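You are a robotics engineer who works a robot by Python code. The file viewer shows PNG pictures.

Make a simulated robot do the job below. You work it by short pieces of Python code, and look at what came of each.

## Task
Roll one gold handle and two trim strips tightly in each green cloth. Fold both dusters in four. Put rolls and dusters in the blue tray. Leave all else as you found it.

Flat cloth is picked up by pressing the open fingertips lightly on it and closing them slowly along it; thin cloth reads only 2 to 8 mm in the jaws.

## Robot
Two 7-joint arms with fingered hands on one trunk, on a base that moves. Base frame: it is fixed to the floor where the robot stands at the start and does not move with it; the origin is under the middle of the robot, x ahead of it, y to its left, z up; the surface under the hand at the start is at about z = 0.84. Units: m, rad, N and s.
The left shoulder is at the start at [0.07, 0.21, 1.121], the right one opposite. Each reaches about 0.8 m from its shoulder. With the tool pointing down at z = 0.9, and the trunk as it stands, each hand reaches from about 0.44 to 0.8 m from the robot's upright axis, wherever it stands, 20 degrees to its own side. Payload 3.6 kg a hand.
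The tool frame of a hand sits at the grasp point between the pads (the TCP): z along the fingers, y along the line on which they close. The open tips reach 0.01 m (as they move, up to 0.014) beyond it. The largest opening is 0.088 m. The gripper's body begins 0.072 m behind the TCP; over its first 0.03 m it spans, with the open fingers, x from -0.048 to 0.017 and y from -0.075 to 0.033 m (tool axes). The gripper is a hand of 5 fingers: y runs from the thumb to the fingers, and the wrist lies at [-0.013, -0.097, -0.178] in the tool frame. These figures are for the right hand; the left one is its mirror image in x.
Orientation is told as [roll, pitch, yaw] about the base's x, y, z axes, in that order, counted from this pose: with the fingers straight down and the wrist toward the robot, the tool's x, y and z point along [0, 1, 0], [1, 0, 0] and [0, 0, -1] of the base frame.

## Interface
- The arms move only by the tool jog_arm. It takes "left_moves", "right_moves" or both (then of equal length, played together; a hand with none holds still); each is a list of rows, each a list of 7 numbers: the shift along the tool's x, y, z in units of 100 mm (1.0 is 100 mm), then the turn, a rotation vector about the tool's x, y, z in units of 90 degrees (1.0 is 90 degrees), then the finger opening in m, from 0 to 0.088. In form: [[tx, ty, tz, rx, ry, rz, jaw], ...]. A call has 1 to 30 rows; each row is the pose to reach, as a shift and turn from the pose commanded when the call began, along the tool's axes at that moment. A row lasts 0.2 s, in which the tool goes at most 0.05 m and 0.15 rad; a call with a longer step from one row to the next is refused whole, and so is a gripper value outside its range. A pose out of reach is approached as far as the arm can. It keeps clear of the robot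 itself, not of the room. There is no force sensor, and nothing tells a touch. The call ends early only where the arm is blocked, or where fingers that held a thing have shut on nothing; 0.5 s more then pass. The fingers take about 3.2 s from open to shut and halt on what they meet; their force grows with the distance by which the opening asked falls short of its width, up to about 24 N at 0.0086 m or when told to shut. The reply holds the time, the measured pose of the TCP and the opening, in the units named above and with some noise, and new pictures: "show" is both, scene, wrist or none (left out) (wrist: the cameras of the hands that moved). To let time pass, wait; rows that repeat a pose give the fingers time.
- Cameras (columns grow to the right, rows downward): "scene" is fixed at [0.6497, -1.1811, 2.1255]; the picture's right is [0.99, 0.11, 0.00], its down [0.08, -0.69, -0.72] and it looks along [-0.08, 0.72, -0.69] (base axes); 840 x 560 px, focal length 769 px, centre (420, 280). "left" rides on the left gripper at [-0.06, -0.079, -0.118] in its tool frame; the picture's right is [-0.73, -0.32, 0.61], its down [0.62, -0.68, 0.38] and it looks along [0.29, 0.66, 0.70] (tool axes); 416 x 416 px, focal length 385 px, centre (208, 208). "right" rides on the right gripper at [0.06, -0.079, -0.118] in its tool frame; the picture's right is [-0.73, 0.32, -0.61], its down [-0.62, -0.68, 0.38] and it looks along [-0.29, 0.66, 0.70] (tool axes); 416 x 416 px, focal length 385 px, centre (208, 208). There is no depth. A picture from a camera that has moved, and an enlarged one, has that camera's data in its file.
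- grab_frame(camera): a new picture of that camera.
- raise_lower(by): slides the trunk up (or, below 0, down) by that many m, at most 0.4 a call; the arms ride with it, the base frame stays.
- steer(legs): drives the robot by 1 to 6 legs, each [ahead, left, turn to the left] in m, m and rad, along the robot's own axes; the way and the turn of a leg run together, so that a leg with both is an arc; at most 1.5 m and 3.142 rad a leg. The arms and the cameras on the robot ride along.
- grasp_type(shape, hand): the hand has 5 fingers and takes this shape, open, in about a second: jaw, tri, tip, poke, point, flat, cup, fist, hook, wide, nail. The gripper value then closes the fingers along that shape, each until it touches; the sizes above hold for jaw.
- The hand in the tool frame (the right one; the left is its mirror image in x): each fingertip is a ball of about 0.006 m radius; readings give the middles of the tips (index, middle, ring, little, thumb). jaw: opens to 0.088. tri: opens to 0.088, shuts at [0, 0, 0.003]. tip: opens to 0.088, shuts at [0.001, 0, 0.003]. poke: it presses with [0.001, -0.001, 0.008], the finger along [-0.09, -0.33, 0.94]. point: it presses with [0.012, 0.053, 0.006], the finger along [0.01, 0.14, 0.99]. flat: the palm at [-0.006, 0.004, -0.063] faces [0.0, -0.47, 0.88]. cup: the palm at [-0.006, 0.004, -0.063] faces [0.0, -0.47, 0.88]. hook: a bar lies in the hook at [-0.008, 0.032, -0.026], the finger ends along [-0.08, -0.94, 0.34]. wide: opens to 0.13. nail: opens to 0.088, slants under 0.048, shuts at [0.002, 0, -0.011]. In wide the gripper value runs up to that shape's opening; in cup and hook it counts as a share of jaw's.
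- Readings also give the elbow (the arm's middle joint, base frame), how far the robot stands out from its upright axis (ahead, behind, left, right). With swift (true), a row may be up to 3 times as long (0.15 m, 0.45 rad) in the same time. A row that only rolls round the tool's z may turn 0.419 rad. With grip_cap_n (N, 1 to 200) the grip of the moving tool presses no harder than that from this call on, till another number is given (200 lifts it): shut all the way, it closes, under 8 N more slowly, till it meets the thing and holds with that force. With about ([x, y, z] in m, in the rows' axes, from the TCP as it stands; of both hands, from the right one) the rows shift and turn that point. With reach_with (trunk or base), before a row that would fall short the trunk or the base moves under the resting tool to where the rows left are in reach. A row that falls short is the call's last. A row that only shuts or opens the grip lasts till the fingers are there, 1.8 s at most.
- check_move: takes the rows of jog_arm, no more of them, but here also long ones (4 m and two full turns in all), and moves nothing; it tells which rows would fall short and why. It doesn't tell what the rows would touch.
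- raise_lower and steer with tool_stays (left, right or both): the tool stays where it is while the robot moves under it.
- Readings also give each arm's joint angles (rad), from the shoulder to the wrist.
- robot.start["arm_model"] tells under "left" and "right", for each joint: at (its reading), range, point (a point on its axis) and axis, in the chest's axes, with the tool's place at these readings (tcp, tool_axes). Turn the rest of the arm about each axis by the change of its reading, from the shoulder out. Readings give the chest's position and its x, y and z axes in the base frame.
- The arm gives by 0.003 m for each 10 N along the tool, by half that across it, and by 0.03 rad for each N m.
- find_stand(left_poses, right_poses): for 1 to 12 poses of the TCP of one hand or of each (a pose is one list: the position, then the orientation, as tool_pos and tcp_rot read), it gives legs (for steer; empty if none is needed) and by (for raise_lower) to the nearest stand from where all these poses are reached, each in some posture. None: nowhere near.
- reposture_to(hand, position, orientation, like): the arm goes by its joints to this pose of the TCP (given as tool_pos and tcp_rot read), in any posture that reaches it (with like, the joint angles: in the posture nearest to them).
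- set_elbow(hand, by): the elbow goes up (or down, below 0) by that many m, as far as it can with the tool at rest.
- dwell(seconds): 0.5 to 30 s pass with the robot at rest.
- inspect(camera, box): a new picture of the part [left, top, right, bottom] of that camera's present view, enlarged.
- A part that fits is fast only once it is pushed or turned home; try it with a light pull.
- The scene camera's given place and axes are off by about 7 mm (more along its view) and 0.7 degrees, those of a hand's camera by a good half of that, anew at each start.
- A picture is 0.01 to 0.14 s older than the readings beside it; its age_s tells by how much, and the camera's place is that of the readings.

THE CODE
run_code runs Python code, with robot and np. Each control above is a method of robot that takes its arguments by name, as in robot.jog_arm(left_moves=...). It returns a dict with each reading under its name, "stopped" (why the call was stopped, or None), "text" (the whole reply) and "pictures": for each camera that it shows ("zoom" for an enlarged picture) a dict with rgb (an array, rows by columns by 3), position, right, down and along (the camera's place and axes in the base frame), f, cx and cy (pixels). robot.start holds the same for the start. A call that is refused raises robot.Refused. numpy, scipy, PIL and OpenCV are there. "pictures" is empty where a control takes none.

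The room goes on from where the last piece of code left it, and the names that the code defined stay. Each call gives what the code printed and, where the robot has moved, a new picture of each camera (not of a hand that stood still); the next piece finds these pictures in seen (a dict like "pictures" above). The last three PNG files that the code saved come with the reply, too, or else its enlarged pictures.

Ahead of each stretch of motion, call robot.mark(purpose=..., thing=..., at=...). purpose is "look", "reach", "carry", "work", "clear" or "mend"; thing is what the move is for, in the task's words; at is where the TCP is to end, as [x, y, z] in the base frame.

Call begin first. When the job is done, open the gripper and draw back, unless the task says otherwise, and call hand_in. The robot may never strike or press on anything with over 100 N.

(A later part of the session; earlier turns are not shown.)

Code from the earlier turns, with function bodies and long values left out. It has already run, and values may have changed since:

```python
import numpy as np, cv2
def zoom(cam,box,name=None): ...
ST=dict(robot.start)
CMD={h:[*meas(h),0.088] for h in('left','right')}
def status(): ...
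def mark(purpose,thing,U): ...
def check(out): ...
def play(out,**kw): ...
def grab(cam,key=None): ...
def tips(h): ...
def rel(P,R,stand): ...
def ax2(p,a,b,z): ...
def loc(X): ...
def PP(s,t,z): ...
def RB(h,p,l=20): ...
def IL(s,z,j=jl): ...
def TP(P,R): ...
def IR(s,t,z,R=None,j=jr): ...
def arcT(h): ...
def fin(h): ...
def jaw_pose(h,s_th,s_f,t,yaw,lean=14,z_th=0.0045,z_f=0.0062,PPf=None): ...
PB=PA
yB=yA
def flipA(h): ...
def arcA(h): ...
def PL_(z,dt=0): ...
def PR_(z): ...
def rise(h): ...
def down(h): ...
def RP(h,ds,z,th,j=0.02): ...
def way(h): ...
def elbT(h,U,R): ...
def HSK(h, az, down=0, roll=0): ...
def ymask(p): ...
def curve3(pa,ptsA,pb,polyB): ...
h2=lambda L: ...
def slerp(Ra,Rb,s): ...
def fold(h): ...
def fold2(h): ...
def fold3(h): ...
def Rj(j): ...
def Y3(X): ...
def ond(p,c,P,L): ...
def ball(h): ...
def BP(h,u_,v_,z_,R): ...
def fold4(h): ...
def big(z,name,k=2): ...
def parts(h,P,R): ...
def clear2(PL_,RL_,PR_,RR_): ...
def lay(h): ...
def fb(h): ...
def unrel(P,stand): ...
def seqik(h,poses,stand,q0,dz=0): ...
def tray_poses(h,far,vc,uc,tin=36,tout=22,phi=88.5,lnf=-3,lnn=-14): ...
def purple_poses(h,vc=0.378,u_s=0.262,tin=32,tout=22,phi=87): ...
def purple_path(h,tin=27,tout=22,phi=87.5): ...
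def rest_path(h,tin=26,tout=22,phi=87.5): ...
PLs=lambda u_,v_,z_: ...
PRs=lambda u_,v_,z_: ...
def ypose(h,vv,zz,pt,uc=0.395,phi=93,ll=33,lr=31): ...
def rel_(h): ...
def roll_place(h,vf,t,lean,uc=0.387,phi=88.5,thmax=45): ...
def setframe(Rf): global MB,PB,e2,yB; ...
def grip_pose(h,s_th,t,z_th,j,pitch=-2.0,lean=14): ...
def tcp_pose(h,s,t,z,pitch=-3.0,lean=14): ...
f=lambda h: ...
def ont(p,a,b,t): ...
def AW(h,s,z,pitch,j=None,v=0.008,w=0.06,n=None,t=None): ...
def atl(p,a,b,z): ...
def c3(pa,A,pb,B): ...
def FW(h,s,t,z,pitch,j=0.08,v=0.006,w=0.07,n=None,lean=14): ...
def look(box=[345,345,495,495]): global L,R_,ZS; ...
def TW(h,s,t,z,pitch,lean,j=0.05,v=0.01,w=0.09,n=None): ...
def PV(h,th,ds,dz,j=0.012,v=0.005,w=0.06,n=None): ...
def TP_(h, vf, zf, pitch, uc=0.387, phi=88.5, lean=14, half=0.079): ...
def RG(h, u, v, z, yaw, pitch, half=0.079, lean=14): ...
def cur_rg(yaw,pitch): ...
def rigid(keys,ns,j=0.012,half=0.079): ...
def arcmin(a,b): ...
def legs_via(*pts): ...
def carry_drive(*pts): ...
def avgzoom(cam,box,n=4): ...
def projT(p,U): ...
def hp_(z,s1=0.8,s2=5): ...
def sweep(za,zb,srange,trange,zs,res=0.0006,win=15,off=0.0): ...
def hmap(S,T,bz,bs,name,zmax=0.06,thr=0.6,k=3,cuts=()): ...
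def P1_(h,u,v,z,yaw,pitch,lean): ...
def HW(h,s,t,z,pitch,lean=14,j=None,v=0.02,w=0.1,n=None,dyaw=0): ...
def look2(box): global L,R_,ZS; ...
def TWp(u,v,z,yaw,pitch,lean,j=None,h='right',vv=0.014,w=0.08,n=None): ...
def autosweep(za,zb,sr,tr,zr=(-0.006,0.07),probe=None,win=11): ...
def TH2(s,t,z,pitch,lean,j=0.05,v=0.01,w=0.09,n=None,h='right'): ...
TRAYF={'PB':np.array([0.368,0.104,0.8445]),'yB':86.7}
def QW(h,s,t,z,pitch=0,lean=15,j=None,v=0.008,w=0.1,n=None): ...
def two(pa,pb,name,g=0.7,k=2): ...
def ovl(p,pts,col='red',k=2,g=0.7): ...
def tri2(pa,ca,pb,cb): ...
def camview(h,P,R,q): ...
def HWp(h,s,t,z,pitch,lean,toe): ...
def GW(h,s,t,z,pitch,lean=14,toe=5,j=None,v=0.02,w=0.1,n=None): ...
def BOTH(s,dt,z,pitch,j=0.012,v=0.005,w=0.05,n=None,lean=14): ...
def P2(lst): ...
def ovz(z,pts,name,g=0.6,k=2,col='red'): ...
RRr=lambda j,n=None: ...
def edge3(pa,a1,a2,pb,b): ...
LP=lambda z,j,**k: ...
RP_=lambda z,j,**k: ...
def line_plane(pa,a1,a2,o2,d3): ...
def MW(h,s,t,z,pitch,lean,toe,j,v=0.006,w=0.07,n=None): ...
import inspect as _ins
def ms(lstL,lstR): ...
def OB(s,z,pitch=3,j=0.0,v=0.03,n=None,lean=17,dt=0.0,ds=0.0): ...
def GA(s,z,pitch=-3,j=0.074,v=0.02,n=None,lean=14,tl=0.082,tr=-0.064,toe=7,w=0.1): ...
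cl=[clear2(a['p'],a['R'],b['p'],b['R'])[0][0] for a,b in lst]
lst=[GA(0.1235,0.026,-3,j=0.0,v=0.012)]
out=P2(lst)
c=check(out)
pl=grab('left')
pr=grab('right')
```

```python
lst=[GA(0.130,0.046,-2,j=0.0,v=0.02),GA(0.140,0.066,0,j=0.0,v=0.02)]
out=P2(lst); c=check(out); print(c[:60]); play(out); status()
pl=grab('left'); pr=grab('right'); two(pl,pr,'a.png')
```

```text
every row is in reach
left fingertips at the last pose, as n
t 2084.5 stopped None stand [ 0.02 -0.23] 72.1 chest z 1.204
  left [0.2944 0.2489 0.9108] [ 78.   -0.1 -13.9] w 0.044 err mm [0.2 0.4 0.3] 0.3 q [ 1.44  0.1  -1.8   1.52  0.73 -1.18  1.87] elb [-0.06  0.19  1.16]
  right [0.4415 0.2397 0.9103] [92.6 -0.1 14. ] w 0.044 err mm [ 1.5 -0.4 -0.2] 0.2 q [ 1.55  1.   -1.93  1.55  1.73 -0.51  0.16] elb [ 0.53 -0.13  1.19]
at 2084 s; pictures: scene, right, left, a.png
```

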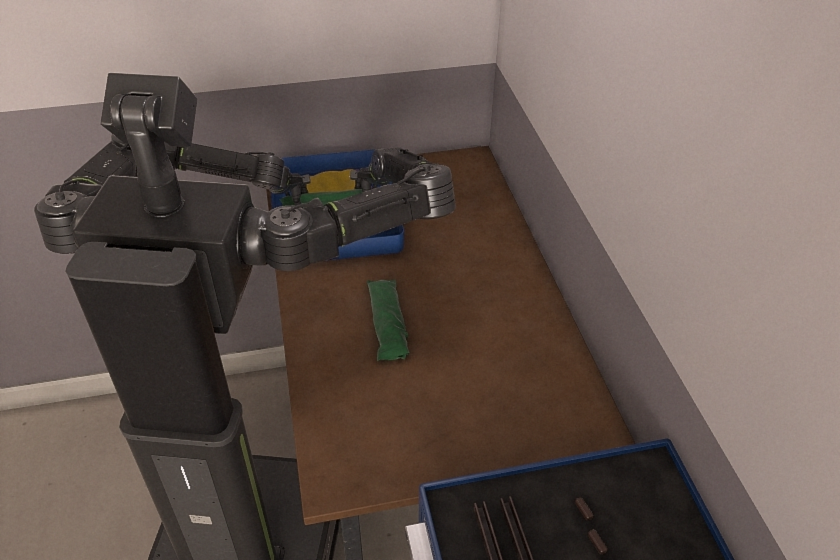

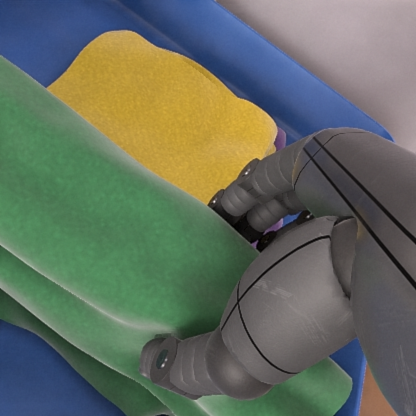

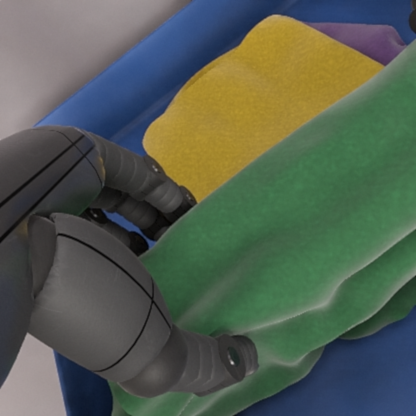

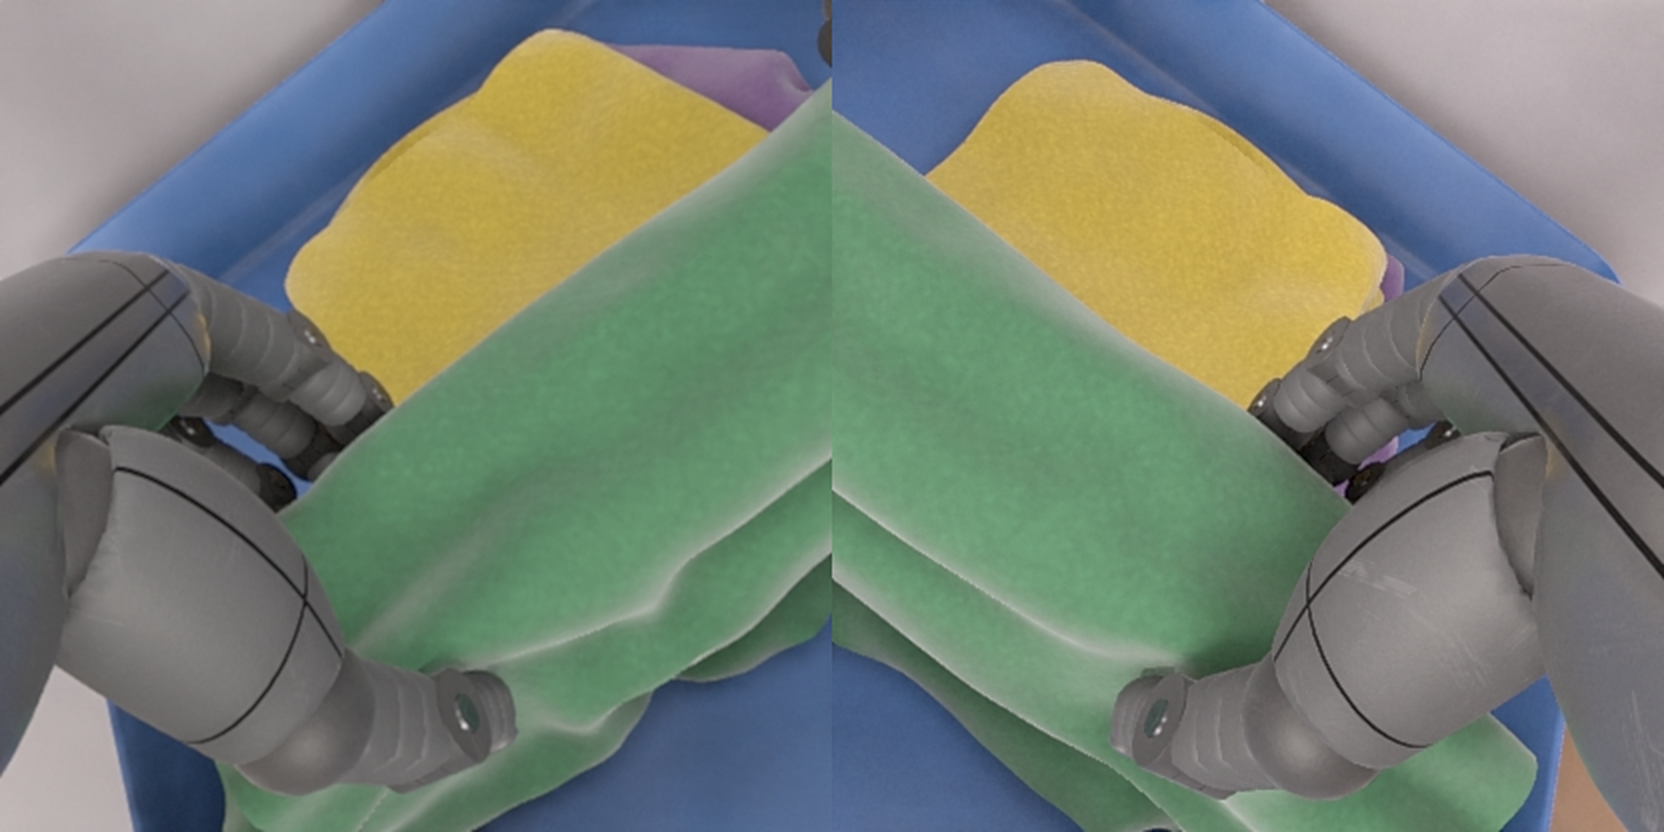

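```python
ms([('edge',(815,635),0.003),('edge',(720,678),0.003),('edge',(720,678),0.015),('edge',(610,755),0.003),('edge',(610,755),0.015),('edge',(470,828),0.015)],[('edge',(900,668),0.003),('edge',(900,668),0.015),('edge',(1080,828),0.003),('edge',(1080,828),0.015)])
za=avgzoom('left',[276,230,416,370],3); zb=avgzoom('right',[0,240,140,380],3)
r=autosweep(za,zb,(0.07,0.13),(-0.04,0.05),zr=(-0.004,0.085))
hmap(*r,'b.png',zmax=0.08,thr=0.45,k=5,cuts=(0.02,0.01,0.0,-0.01))
```

```text
L edge [0.1041 0.0233 0.003 ]
L edge [0.1088 0.0456 0.003 ]
L edge [0.1056 0.0466 0.015 ]
L edge [0.1099 0.076  0.003 ]
L edge [0.1065 0.0751 0.015 ]
L edge [0.1118 0.1094 0.015 ]
R edge [ 0.1065 -0.0228  0.003 ]
R edge [ 0.1035 -0.0241  0.015 ]
R edge [ 0.1004 -0.0765  0.003 ]
R edge [ 0.0977 -0.0745  0.015 ]
match [0 0]
at 2086 s; pictures: b.png
```

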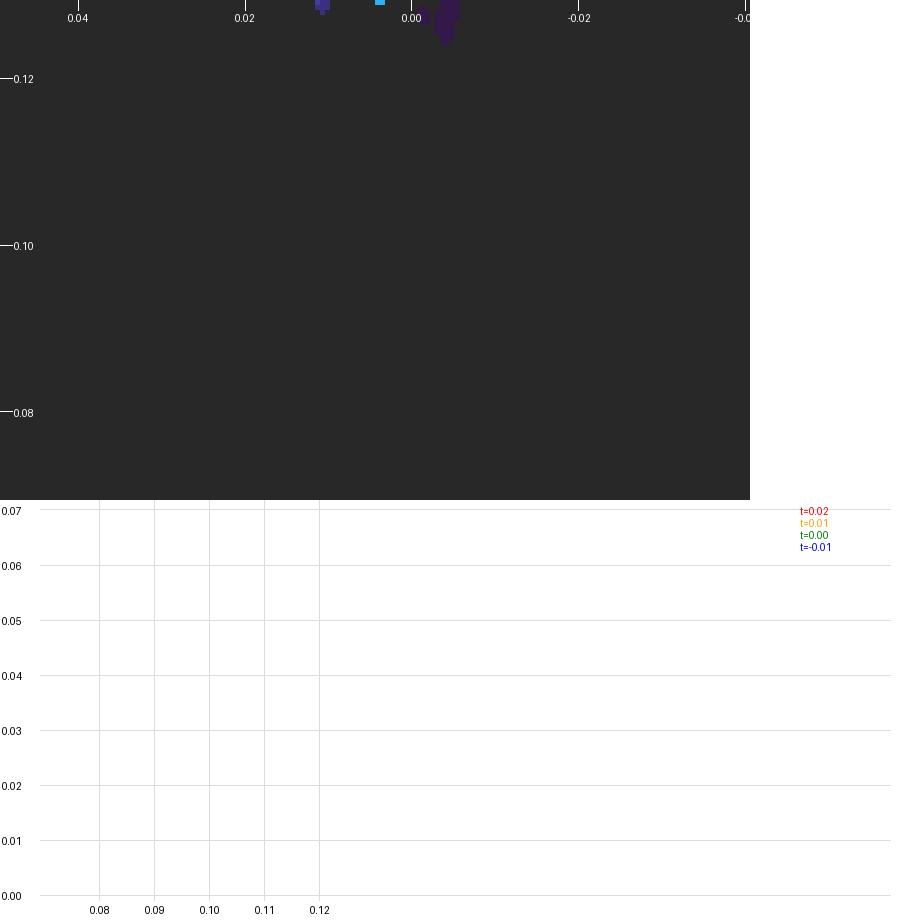

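```python
mark('work','green roll: tuck its tail under',PP(0.07,0.009,0.015))
lst=[GA(0.128,0.059,0,j=0.0,v=0.02),GA(0.110,0.049,0,j=0.0,v=0.025),GA(0.090,0.036,-1,j=0.0,v=0.025),GA(0.075,0.023,-1,j=0.0,v=0.02),GA(0.068,0.0148,-1,j=0.0,v=0.012)]
out=P2(lst); c=check(out); print(c[:60])
if c.startswith('every row'):
    play(out); status()
    for h in ('left','right'): print(np.round([loc(x) for x in tips(h)],4))
    pl=grab('left'); pr=grab('right'); two(pl,pr,'a.png')
else: print(c)
```

```text
every row is in reach
left fingertips at the last pose, as n
t 2087.8 stopped None stand [ 0.02 -0.23] 72.1 chest z 1.2043
  left [0.2901 0.1768 0.8598] [ 77.8  -0.9 -14.1] w 0.044 err mm [0.  0.2 0.5] 0.2 q [ 1.32  0.04 -1.88  1.64  0.56 -1.29  2.08] elb [-0.05  0.18  1.12]
  right [0.4373 0.1679 0.859 ] [92.6 -1.  13.7] w 0.044 err mm [ 1.5 -0.3 -0.3] 0.3 q [ 1.49  1.16 -2.04  1.75  1.47 -0.34  0.31] elb [ 0.54 -0.18  1.18]
[[0.0976 0.0722 0.0134]
 [0.0987 0.0854 0.0093]
 [0.0954 0.1002 0.0105]
 [0.0992 0.115  0.0161]
 [0.0397 0.0858 0.0132]]
[[ 0.0948 -0.0564  0.0128]
 [ 0.0958 -0.0709  0.0097]
 [ 0.0947 -0.085   0.0092]
 [ 0.0955 -0.1004  0.0164]
 [ 0.0387 -0.0678  0.0114]]
at 2088 s; pictures: scene, right, left, a.png
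```

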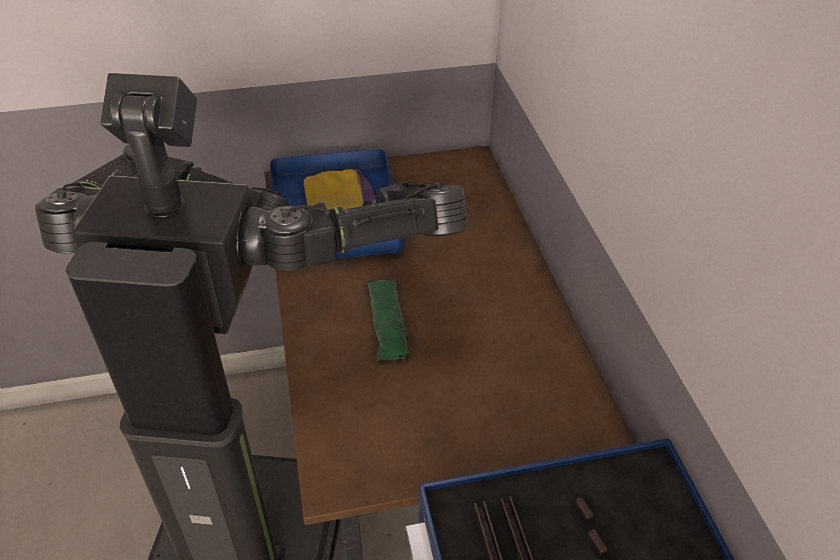

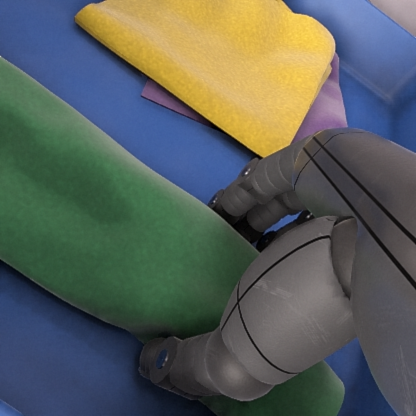

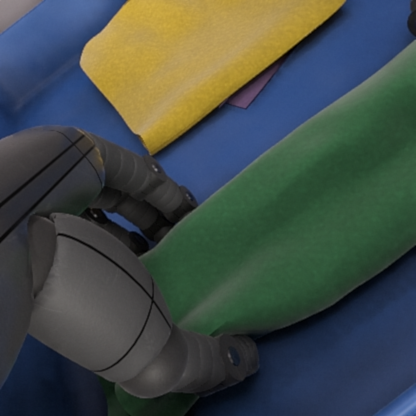

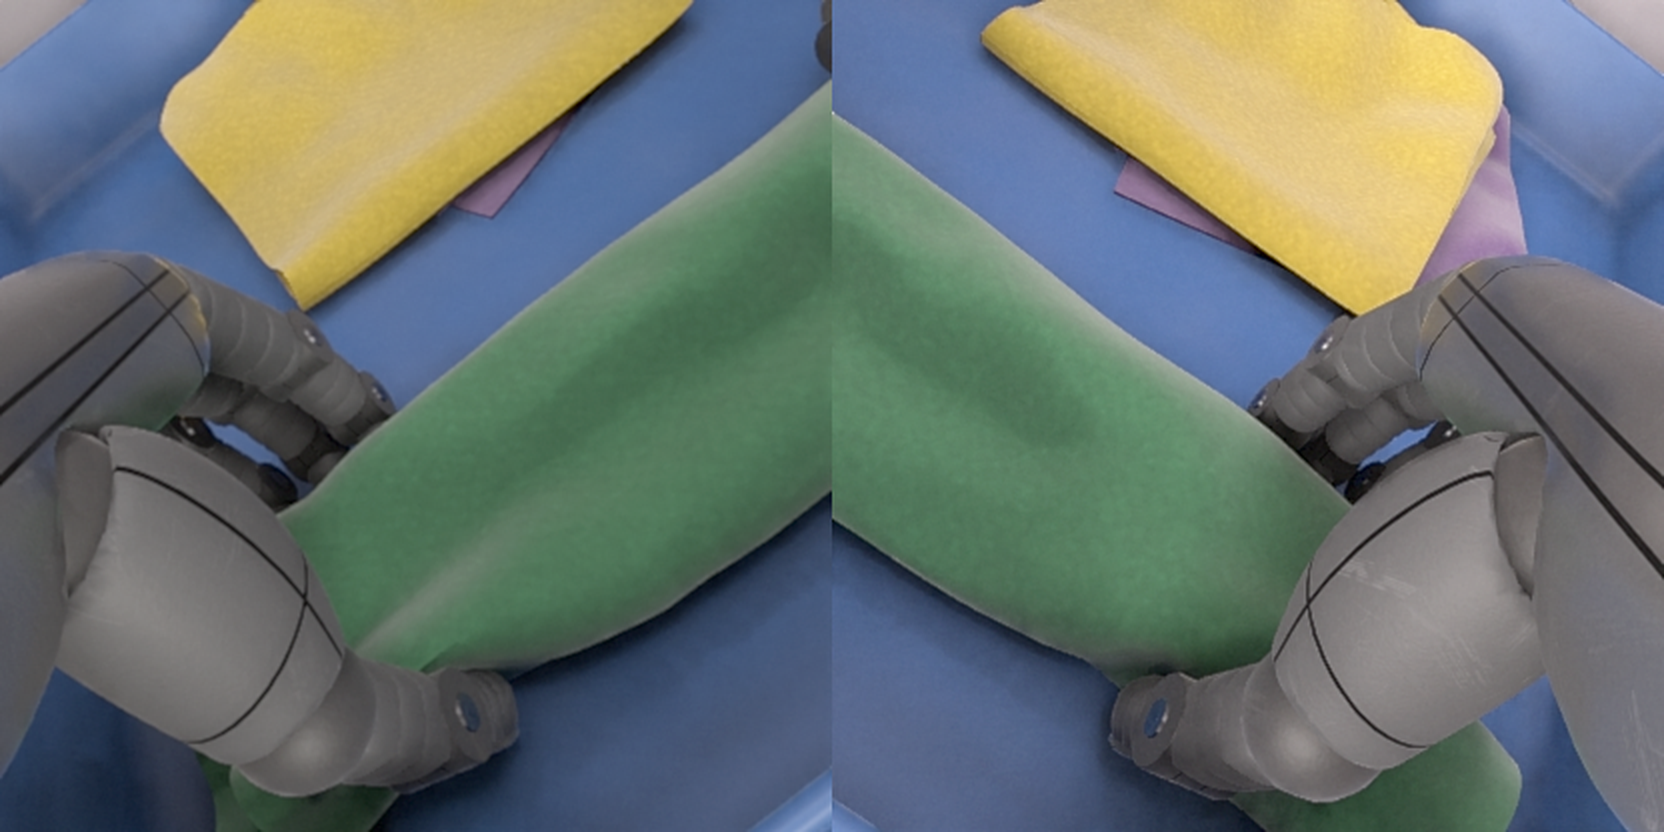

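```python
def MB(s,z,pitch,j,v=0.012,n=None,lean=14,toe=6,tl=0.0855,tr=-0.071,w=0.12,ds=0.0014):
    return (MW('left',s+ds,tl,z,pitch,lean,toe+1,j,v=v,w=w,n=n),MW('right',s-ds,tr,z,pitch,lean,toe-1,j,v=v,w=w,n=n))
l1=[GA(0.0675,0.0148,-1,j=0.054,n=4)]
l2=[MB(0.105,0.0105,10,0.060),MB(0.104,0.011,25,0.060,toe=4),MB(0.103,0.0115,36,0.05,toe=3),MB(0.101,0.0115,40,0.038,toe=2),MB(0.080,0.0115,40,0.038,toe=2,v=0.012)]
for a,b in l1+l2:
    print(clear2(a['p'],a['R'],b['p'],b['R'])[0], np.round(loc(a['p']),4), 'thumb',np.round(loc(a['p']+a['R']@np.array([0,-(a['j']/2+0.006),0.002])),4))
out=P2(l1+l2); c=check(out); print(c[:600])
```

```text
Traceback (most recent call last):
  File "code747", line 2, in GA
    return (GW('left',s,tl,z,pitch,lean,toe+2,j,v=v,n=n,w=w),GW('right',s,tr,z,pitch,lean,toe-1,j,v=v,n=n,w=w))
            ~~^^^^^^^^^^^^^^^^^^^^^^^^^^^^^^^^^^^^^^^^^^^^^^
  File "code666", line 1, in GW
    def GW(h,s,t,z,pitch,lean=14,toe=5,j=None,v=0.02,w=0.1,n=None): return W(*HWp(h,s,t,z,pitch,lean,toe),j,v=v,w=w,n=n)
                                                                              ~~~^^^^^^^^^^^^^^^^^^^^^^^^
  File "code665", line 8, in HWp
    def HWp(h,s,t,z,pitch,lean,toe): return PP(s,t,z),TR(h,pitch,lean,yB+(toe if h=='right' else -toe))
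                                            ~~^^^^^^^
  File "code282", line 2, in PP
    def PP(s,t,z): return PB+MB@np.array([s,t,z])
                             ~~^~~~~~~~~~~~~~~~~~
ValueError: matmul: Input operand 0 does not have enough dimensions (has 0, gufunc core with signature (n?,k),(k,m?)->(n?,m?) requires 1)
at 2088 s; pictures: none, as the robot has not moved
```

```python
MB2=MB
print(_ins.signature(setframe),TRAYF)
try: setframe(*TRAYF)
except Exception as e: print(e); setframe(TRAYF)
print(MB,PB,yB, np.round(loc(CMD['left'][0]),4))
l1=[GA(0.0675,0.0148,-1,j=0.054,n=4)]
l2=[MB2(0.105,0.0105,10,0.060),MB2(0.104,0.011,25,0.060,toe=4),MB2(0.103,0.0115,36,0.05,toe=3),MB2(0.101,0.0115,40,0.038,toe=2),MB2(0.080,0.0115,40,0.038,toe=2,v=0.012)]
for a,b in l1+l2:
    print(clear2(a['p'],a['R'],b['p'],b['R'])[0], np.round(loc(a['p']),4), 'thumb',np.round(loc(a['p']+a['R']@np.array([0,-(a['j']/2+0.006),0.002])),4))
out=P2(l1+l2); c=check(out); print(c[:600])
```

```text
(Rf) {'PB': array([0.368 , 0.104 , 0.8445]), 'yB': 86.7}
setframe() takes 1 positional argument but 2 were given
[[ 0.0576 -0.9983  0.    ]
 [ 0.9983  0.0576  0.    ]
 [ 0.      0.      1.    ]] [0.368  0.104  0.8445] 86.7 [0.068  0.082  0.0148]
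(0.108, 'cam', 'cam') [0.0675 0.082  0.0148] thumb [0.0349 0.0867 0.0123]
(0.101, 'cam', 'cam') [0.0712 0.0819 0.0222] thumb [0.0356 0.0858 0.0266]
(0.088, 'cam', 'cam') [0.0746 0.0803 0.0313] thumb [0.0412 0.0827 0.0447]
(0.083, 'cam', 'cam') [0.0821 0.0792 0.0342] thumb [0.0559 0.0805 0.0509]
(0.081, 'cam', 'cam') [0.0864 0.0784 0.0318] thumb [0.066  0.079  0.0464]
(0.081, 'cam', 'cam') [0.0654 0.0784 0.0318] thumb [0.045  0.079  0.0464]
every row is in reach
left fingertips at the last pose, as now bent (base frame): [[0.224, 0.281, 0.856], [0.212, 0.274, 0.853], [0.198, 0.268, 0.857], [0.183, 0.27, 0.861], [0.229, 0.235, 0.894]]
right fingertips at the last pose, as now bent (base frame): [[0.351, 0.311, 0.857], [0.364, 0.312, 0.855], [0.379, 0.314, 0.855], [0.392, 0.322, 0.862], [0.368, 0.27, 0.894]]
at 2088 s; pictures: scene
```

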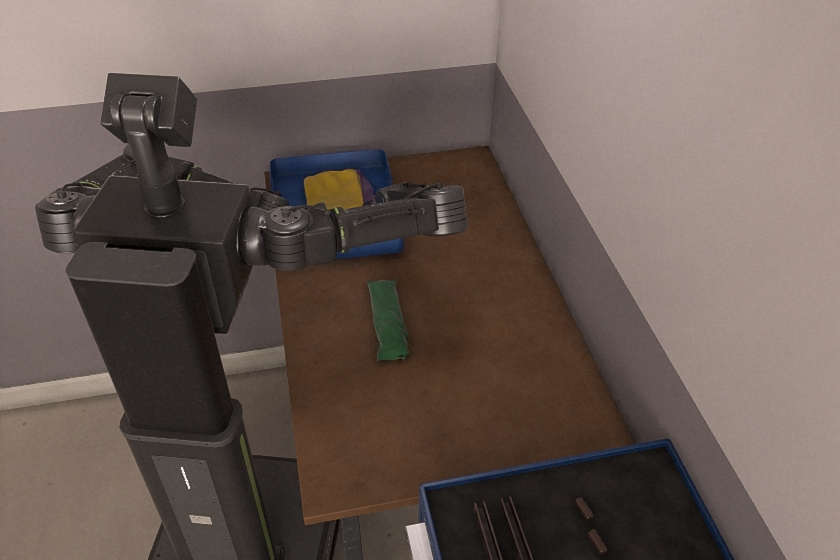

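```python
mark('clear','green roll: let go',PP(0.08,0.009,0.032))
l2=[MB2(0.106,0.0105,10,0.060),MB2(0.1055,0.011,24,0.060,toe=4),MB2(0.105,0.011,32,0.046,toe=3)]
out=P2(l1+l2); c=check(out); print(c[:60])
if c.startswith('every row'):
    play(out); status()
    pl=grab('left'); pr=grab('right'); two(pl,pr,'a.png')
```

```text
every row is in reach
left fingertips at the last pose, as n
t 2091.4 stopped None stand [ 0.02 -0.23] 72.1 chest z 1.2023
  left [0.2945 0.1927 0.8765] [ 82.7  32.2 -14.1] w 0.0446 err mm [0.6 0.  0.9] 0.2 q [ 1.31  0.04 -1.63  1.27  1.26 -1.22  1.61] elb [-0.05  0.18  1.12]
  right [0.437  0.1823 0.8755] [88.7 32.  14. ] w 0.045 err mm [ 0.5  0.4 -0.1] 0.0 q [ 1.58  0.83 -2.03  1.36  1.88 -1.    0.25] elb [ 0.51 -0.08  1.19]
at 2091 s; pictures: scene, right, left, a.png
```

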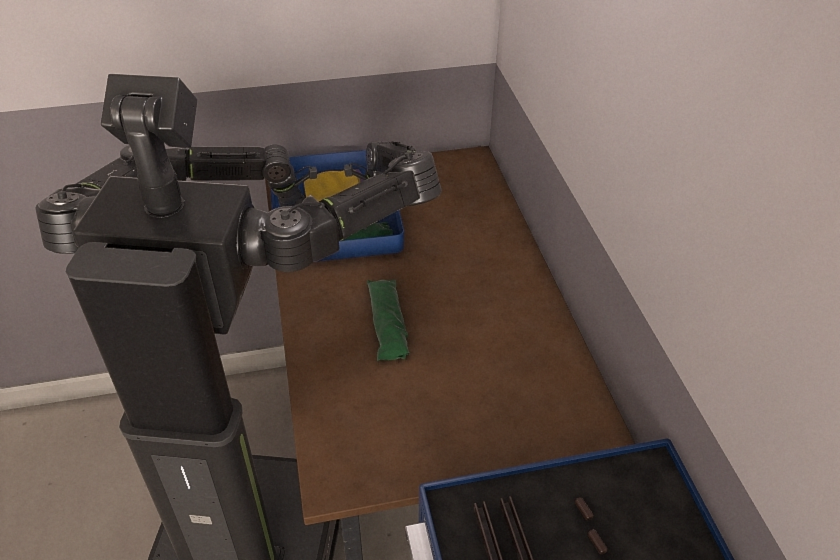

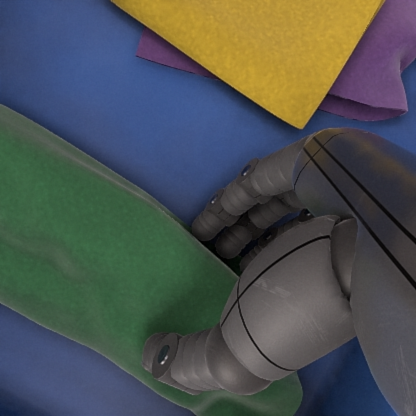

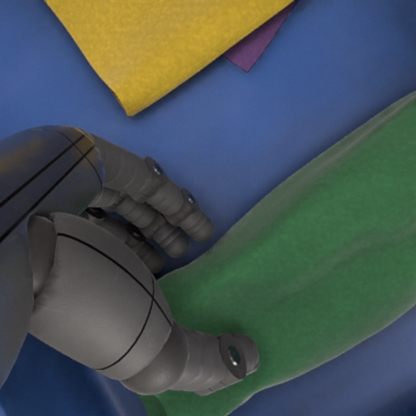

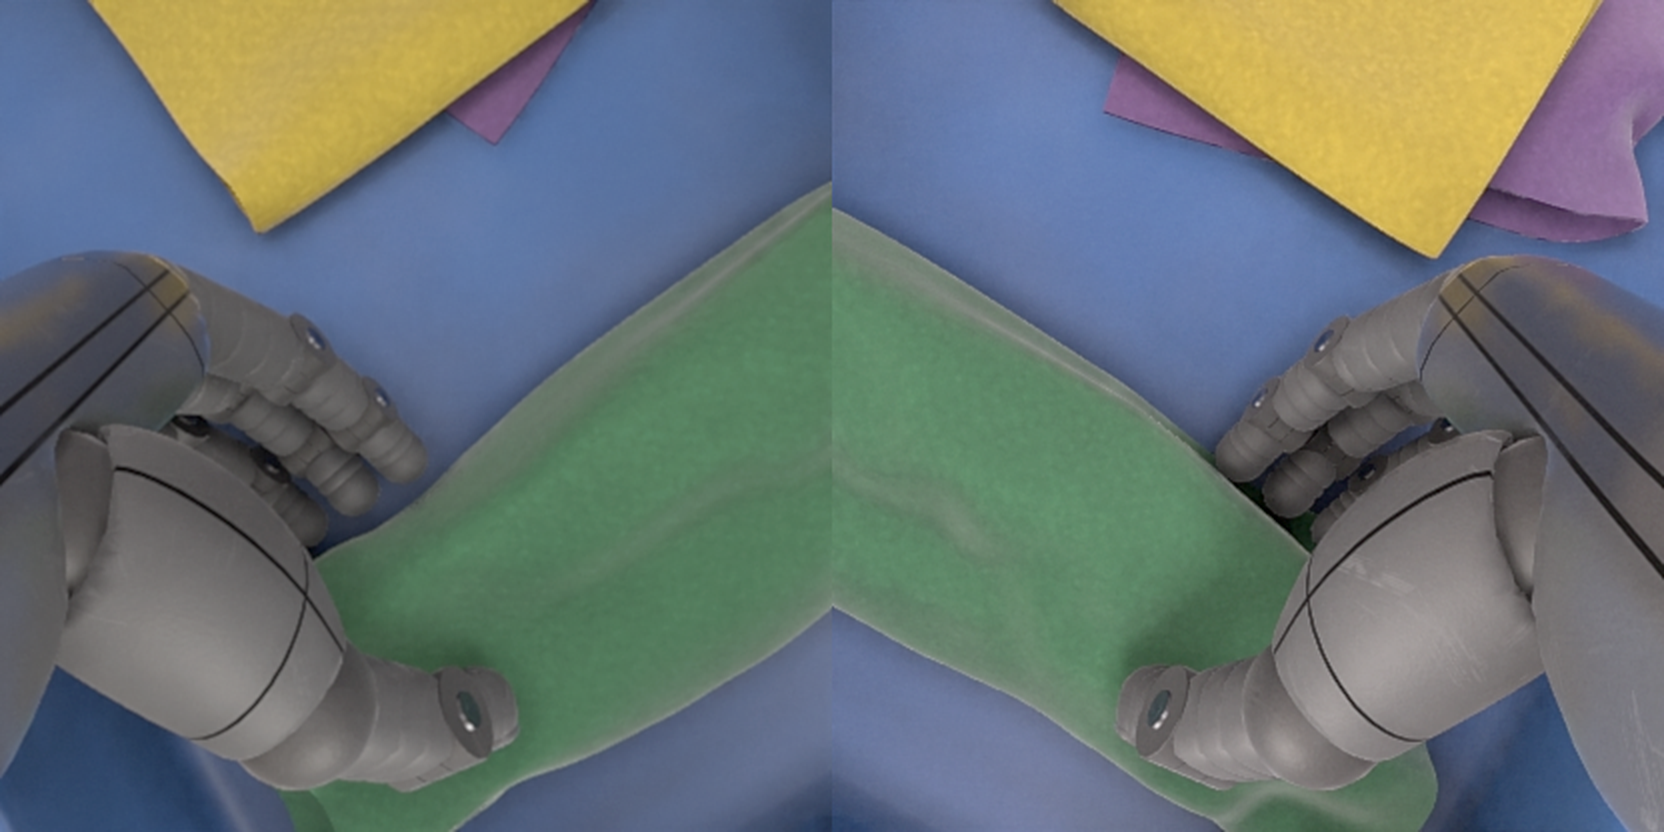

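```python
ms([('front',(400,515),0.015),('front',(560,378),0.015),('front',(700,268),0.015),('front',(830,183),0.015),('rear',(460,828),0.01),('rear',(680,700),0.01),('rear',(830,608),0.01)],[('front',(836,210),0.015),('front',(1100,372),0.015),('front',(1300,545),0.015),('rear',(836,608),0.01),('rear',(1020,698),0.01),('rear',(1220,825),0.01),('end',(1437,785),0.01)])
for h in ('left','right'): print(np.round([loc(x) for x in tips(h)],4))
zs=zoom('scene',[315,190,410,262],'z1.png')
```

```text
L front [0.0959 0.0783 0.015 ]
L front [0.1009 0.0332 0.015 ]
L front [ 0.1034 -0.0034  0.015 ]
L front [ 0.1027 -0.0341  0.015 ]
L rear [0.034  0.1051 0.01  ]
L rear [0.0324 0.051  0.01  ]
L rear [0.0322 0.0157 0.01  ]
R front [0.1    0.0402 0.015 ]
R front [ 0.1016 -0.0224  0.015 ]
R front [ 0.0935 -0.0795  0.015 ]
R rear [ 0.0325 -0.0047  0.01  ]
R rear [ 0.0354 -0.046   0.01  ]
R rear [ 0.0336 -0.0974  0.01  ]
R end [ 0.0646 -0.1373  0.01  ]
[[0.1057 0.0709 0.0152]
 [0.1077 0.0846 0.0111]
 [0.1078 0.0986 0.012 ]
 [0.1124 0.1135 0.0169]
 [0.0585 0.0795 0.0444]]
[[ 0.1058 -0.0587  0.0139]
 [ 0.1053 -0.0711  0.0106]
 [ 0.1031 -0.0862  0.0119]
 [ 0.1083 -0.1011  0.0175]
 [ 0.0564 -0.0646  0.0436]]
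at 2091 s; pictures: z1.png
```

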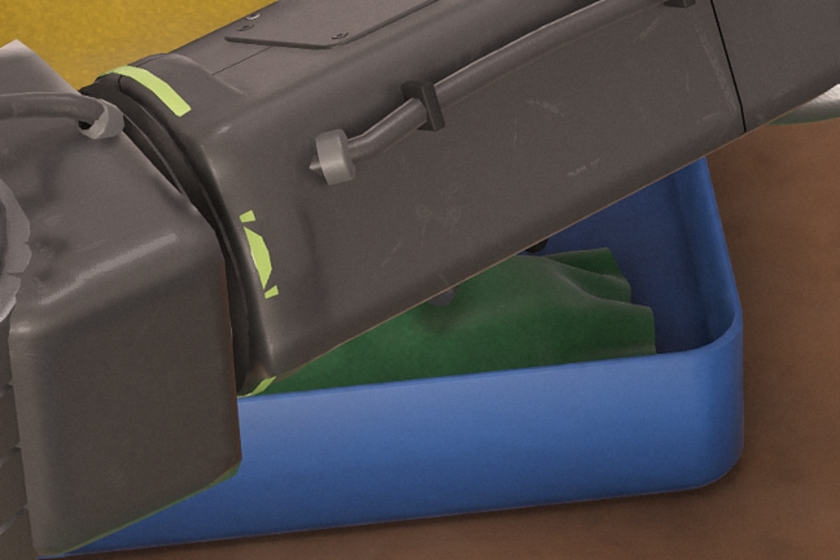

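```python
mark('carry','green roll (first cloth): slide to the tray wall',PP(0.052,0.009,0.03))
l3=[MB2(0.090,0.011,34,0.042,toe=3,v=0.012),MB2(0.070,0.011,36,0.038,toe=3,v=0.01)]
for a,b in l3: print(clear2(a['p'],a['R'],b['p'],b['R'])[0])
out=P2(l3); c=check(out); print(c[:60])
rim0=zoom('scene',[315,190,410,262],'z1.png')
if c.startswith('every row'):
    play(out); status()
    pl=grab('left'); pr=grab('right'); two(pl,pr,'a.png')
    rim1=zoom('scene',[315,190,410,262],'z1.png')
```

```text
(0.083, 'cam', 'cam')
(0.082, 'cam', 'cam')
every row is in reach
left fingertips at the last pose, as n
t 2092.8 stopped None stand [ 0.02 -0.23] 72.1 chest z 1.2031
  left [0.2925 0.1626 0.8751] [ 82.8  36.1 -14. ] w 0.0378 err mm [0.1 0.2 0.4] 0.1 q [ 1.31  0.04 -1.66  1.33  1.32 -1.22  1.66] elb [-0.05  0.18  1.12]
  right [0.4357 0.1523 0.8748] [88.6 35.9 13.9] w 0.0381 err mm [1.1 0.7 0.1] 0.1 q [ 1.6   0.88 -2.05  1.44  1.86 -1.05  0.3 ] elb [ 0.52 -0.09  1.2 ]
at 2093 s; pictures: scene, right, left, a.png, z1.png
```

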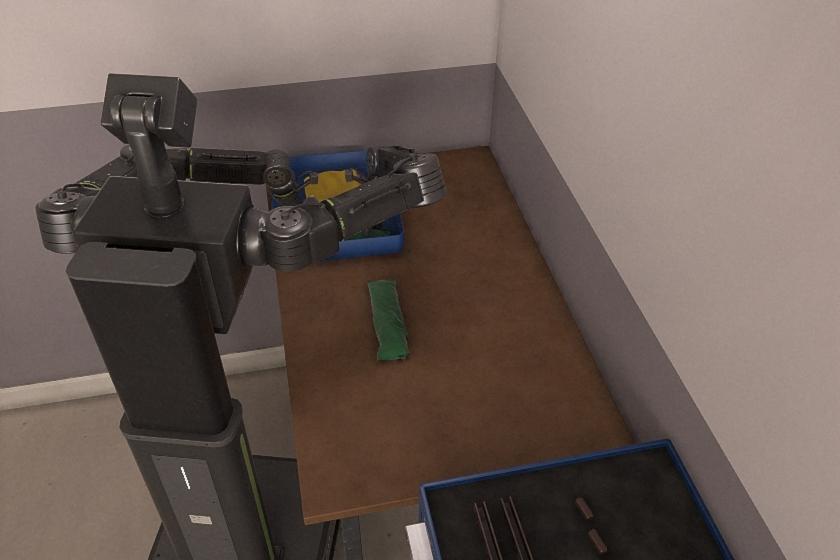

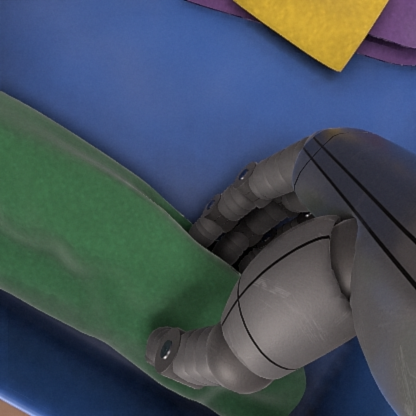

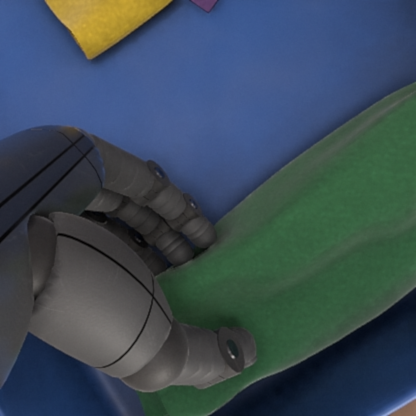

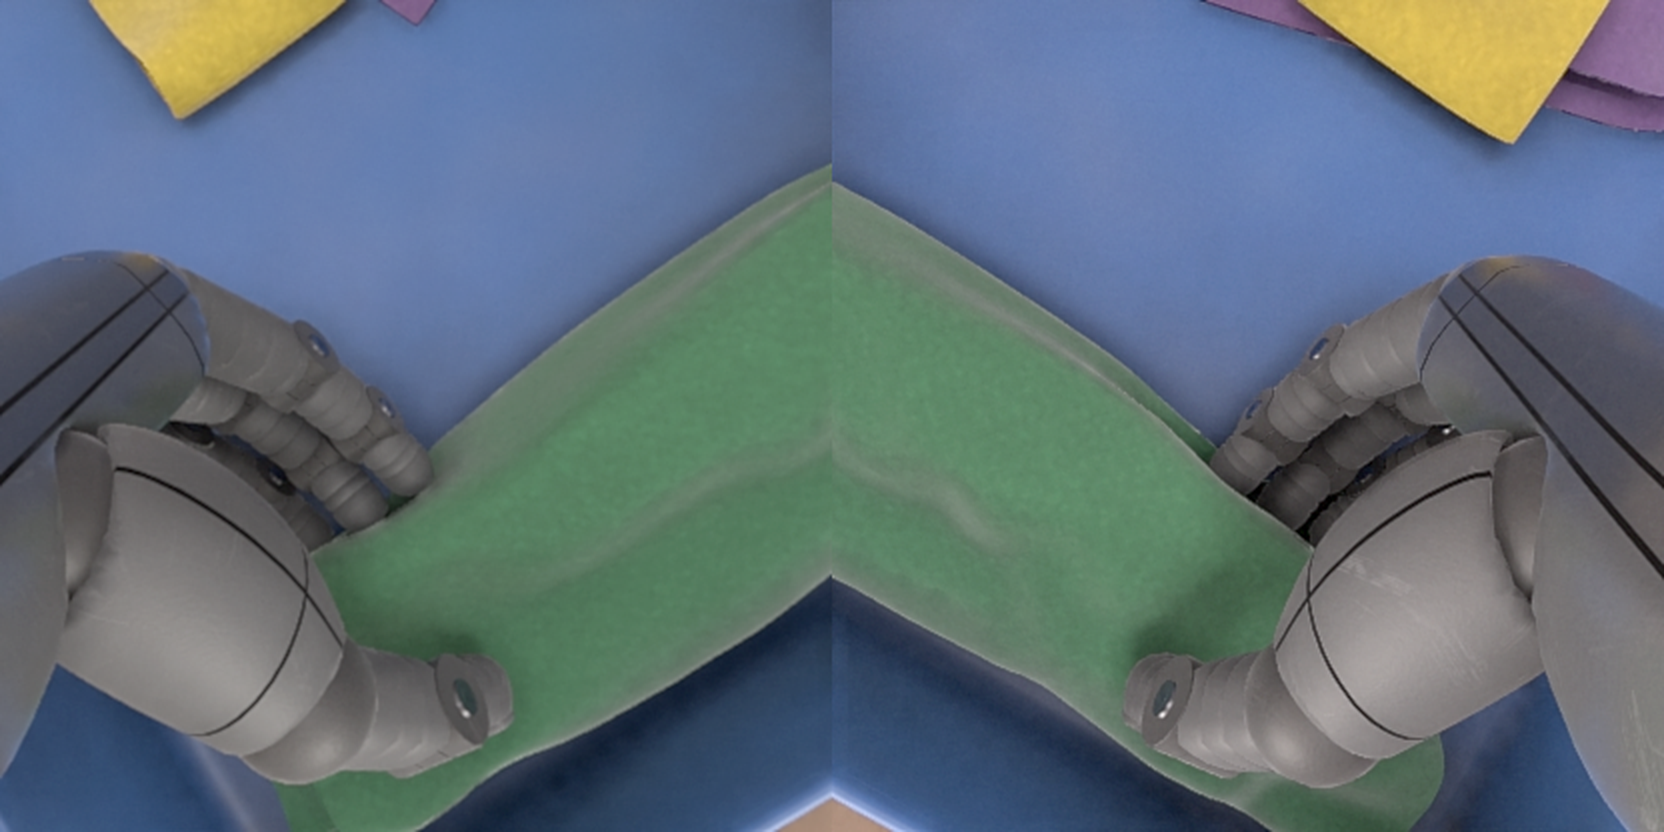

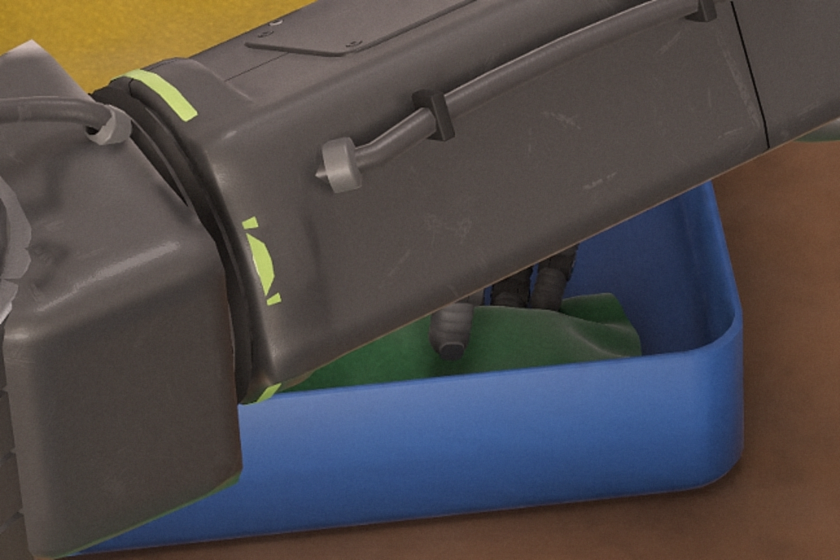

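```python
ms([('front',(440,440),0.015),('front',(560,338),0.015),('front',(700,240),0.015),('front',(830,163),0.015),('rear',(420,828),0.01),('rear',(680,668),0.01),('rear',(830,575),0.01),('rim inner',(770,826),0.055),('rim inner',(830,793),0.055)],[('front',(836,183),0.015),('front',(1100,347),0.012),('front',(1215,447),0.005),('rear',(836,578),0.01),('rear',(1020,672),0.01),('rear',(1240,812),0.01),('end',(1443,770),0.01)])
```

```text
L front [0.0731 0.0621 0.015 ]
L front [0.0764 0.0291 0.015 ]
L front [ 0.0767 -0.0053  0.015 ]
L front [ 0.0745 -0.0343  0.015 ]
L rear [0.0061 0.1139 0.01  ]
L rear [0.0057 0.0478 0.01  ]
L rear [0.0056 0.012  0.01  ]
L rim inner [-0.0051  0.0497  0.055 ]
L rim inner [-0.0054  0.0396  0.055 ]
R front [0.0735 0.0418 0.015 ]
R front [ 0.0751 -0.0197  0.012 ]
R front [ 0.0708 -0.0531  0.005 ]
R rear [ 0.0054 -0.0012  0.01  ]
R rear [ 0.0078 -0.0436  0.01  ]
R rear [ 0.0059 -0.1012  0.01  ]
R end [ 0.0367 -0.1377  0.01  ]
at 2093 s; pictures: none, as the robot has not moved
```

```python
l4=[MB2(0.064,0.011,38,0.036,toe=3,v=0.006)]
out=P2(l4); c=check(out); print(c[:60])
play(out); status()
rim1=zoom('scene',[315,190,410,262],'z1.png')
mark('clear','green roll (first cloth)',PP(0.07,0.009,0.14))
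l5=[MB2(0.076,0.014,38,0.040,toe=3,v=0.015),MB2(0.084,0.05,35,0.05,toe=3,v=0.035),(GW('left',0.06,0.085,0.14,27,14,3,0.07,v=0.05),GW('right',0.06,-0.072,0.14,27,14,3,0.07,v=0.05))]
for a,b in l5: print(clear2(a['p'],a['R'],b['p'],b['R'])[0])
out=P2(l5); c=check(out); print(c[:60])
if c.startswith('every row'):
    play(out); status()
    pl=grab('left'); pr=grab('right'); two(pl,pr,'a.png')
```

```text
every row is in reach
left fingertips at the last pose, as n
t 2093.7 stopped None stand [ 0.02 -0.23] 72.1 chest z 1.2032
  left [0.2926 0.1577 0.875 ] [ 82.7  38.  -14.1] w 0.0357 err mm [ 0.3 -0.1  0.3] 0.1 q [ 1.3   0.04 -1.65  1.32  1.35 -1.23  1.65] elb [-0.05  0.18  1.12]
  right [0.4346 0.1475 0.8745] [88.6 38.  13.8] w 0.036 err mm [ 0.3  0.4 -0.2] 0.2 q [ 1.6   0.87 -2.05  1.43  1.87 -1.08  0.3 ] elb [ 0.52 -0.09  1.2 ]
(0.082, 'cam', 'cam')
(0.083, 'cam', 'cam')
(0.099, 'cam', 'cam')
every row is in reach
left fingertips at the last pose, as n
t 2095.3 stopped None stand [ 0.02 -0.23] 72.1 chest z 1.2034
  left [0.2866 0.1689 0.9845] [ 83.8  27.  -14. ] w 0.0713 err mm [0.  0.1 0. ] 0.1 q [ 1.67  0.08 -1.76  1.56  1.46 -1.22  1.85] elb [-0.06  0.19  1.23]
  right [0.4436 0.1596 0.9843] [89.3 27.  13.6] w 0.0707 err mm [ 0.2 -0.2 -0.2] 0.4 q [ 1.81  1.03 -1.97  1.62  1.83 -1.15  0.33] elb [ 0.53 -0.14  1.24]
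at 2095 s; pictures: scene, right, left, z1.png, a.png
```

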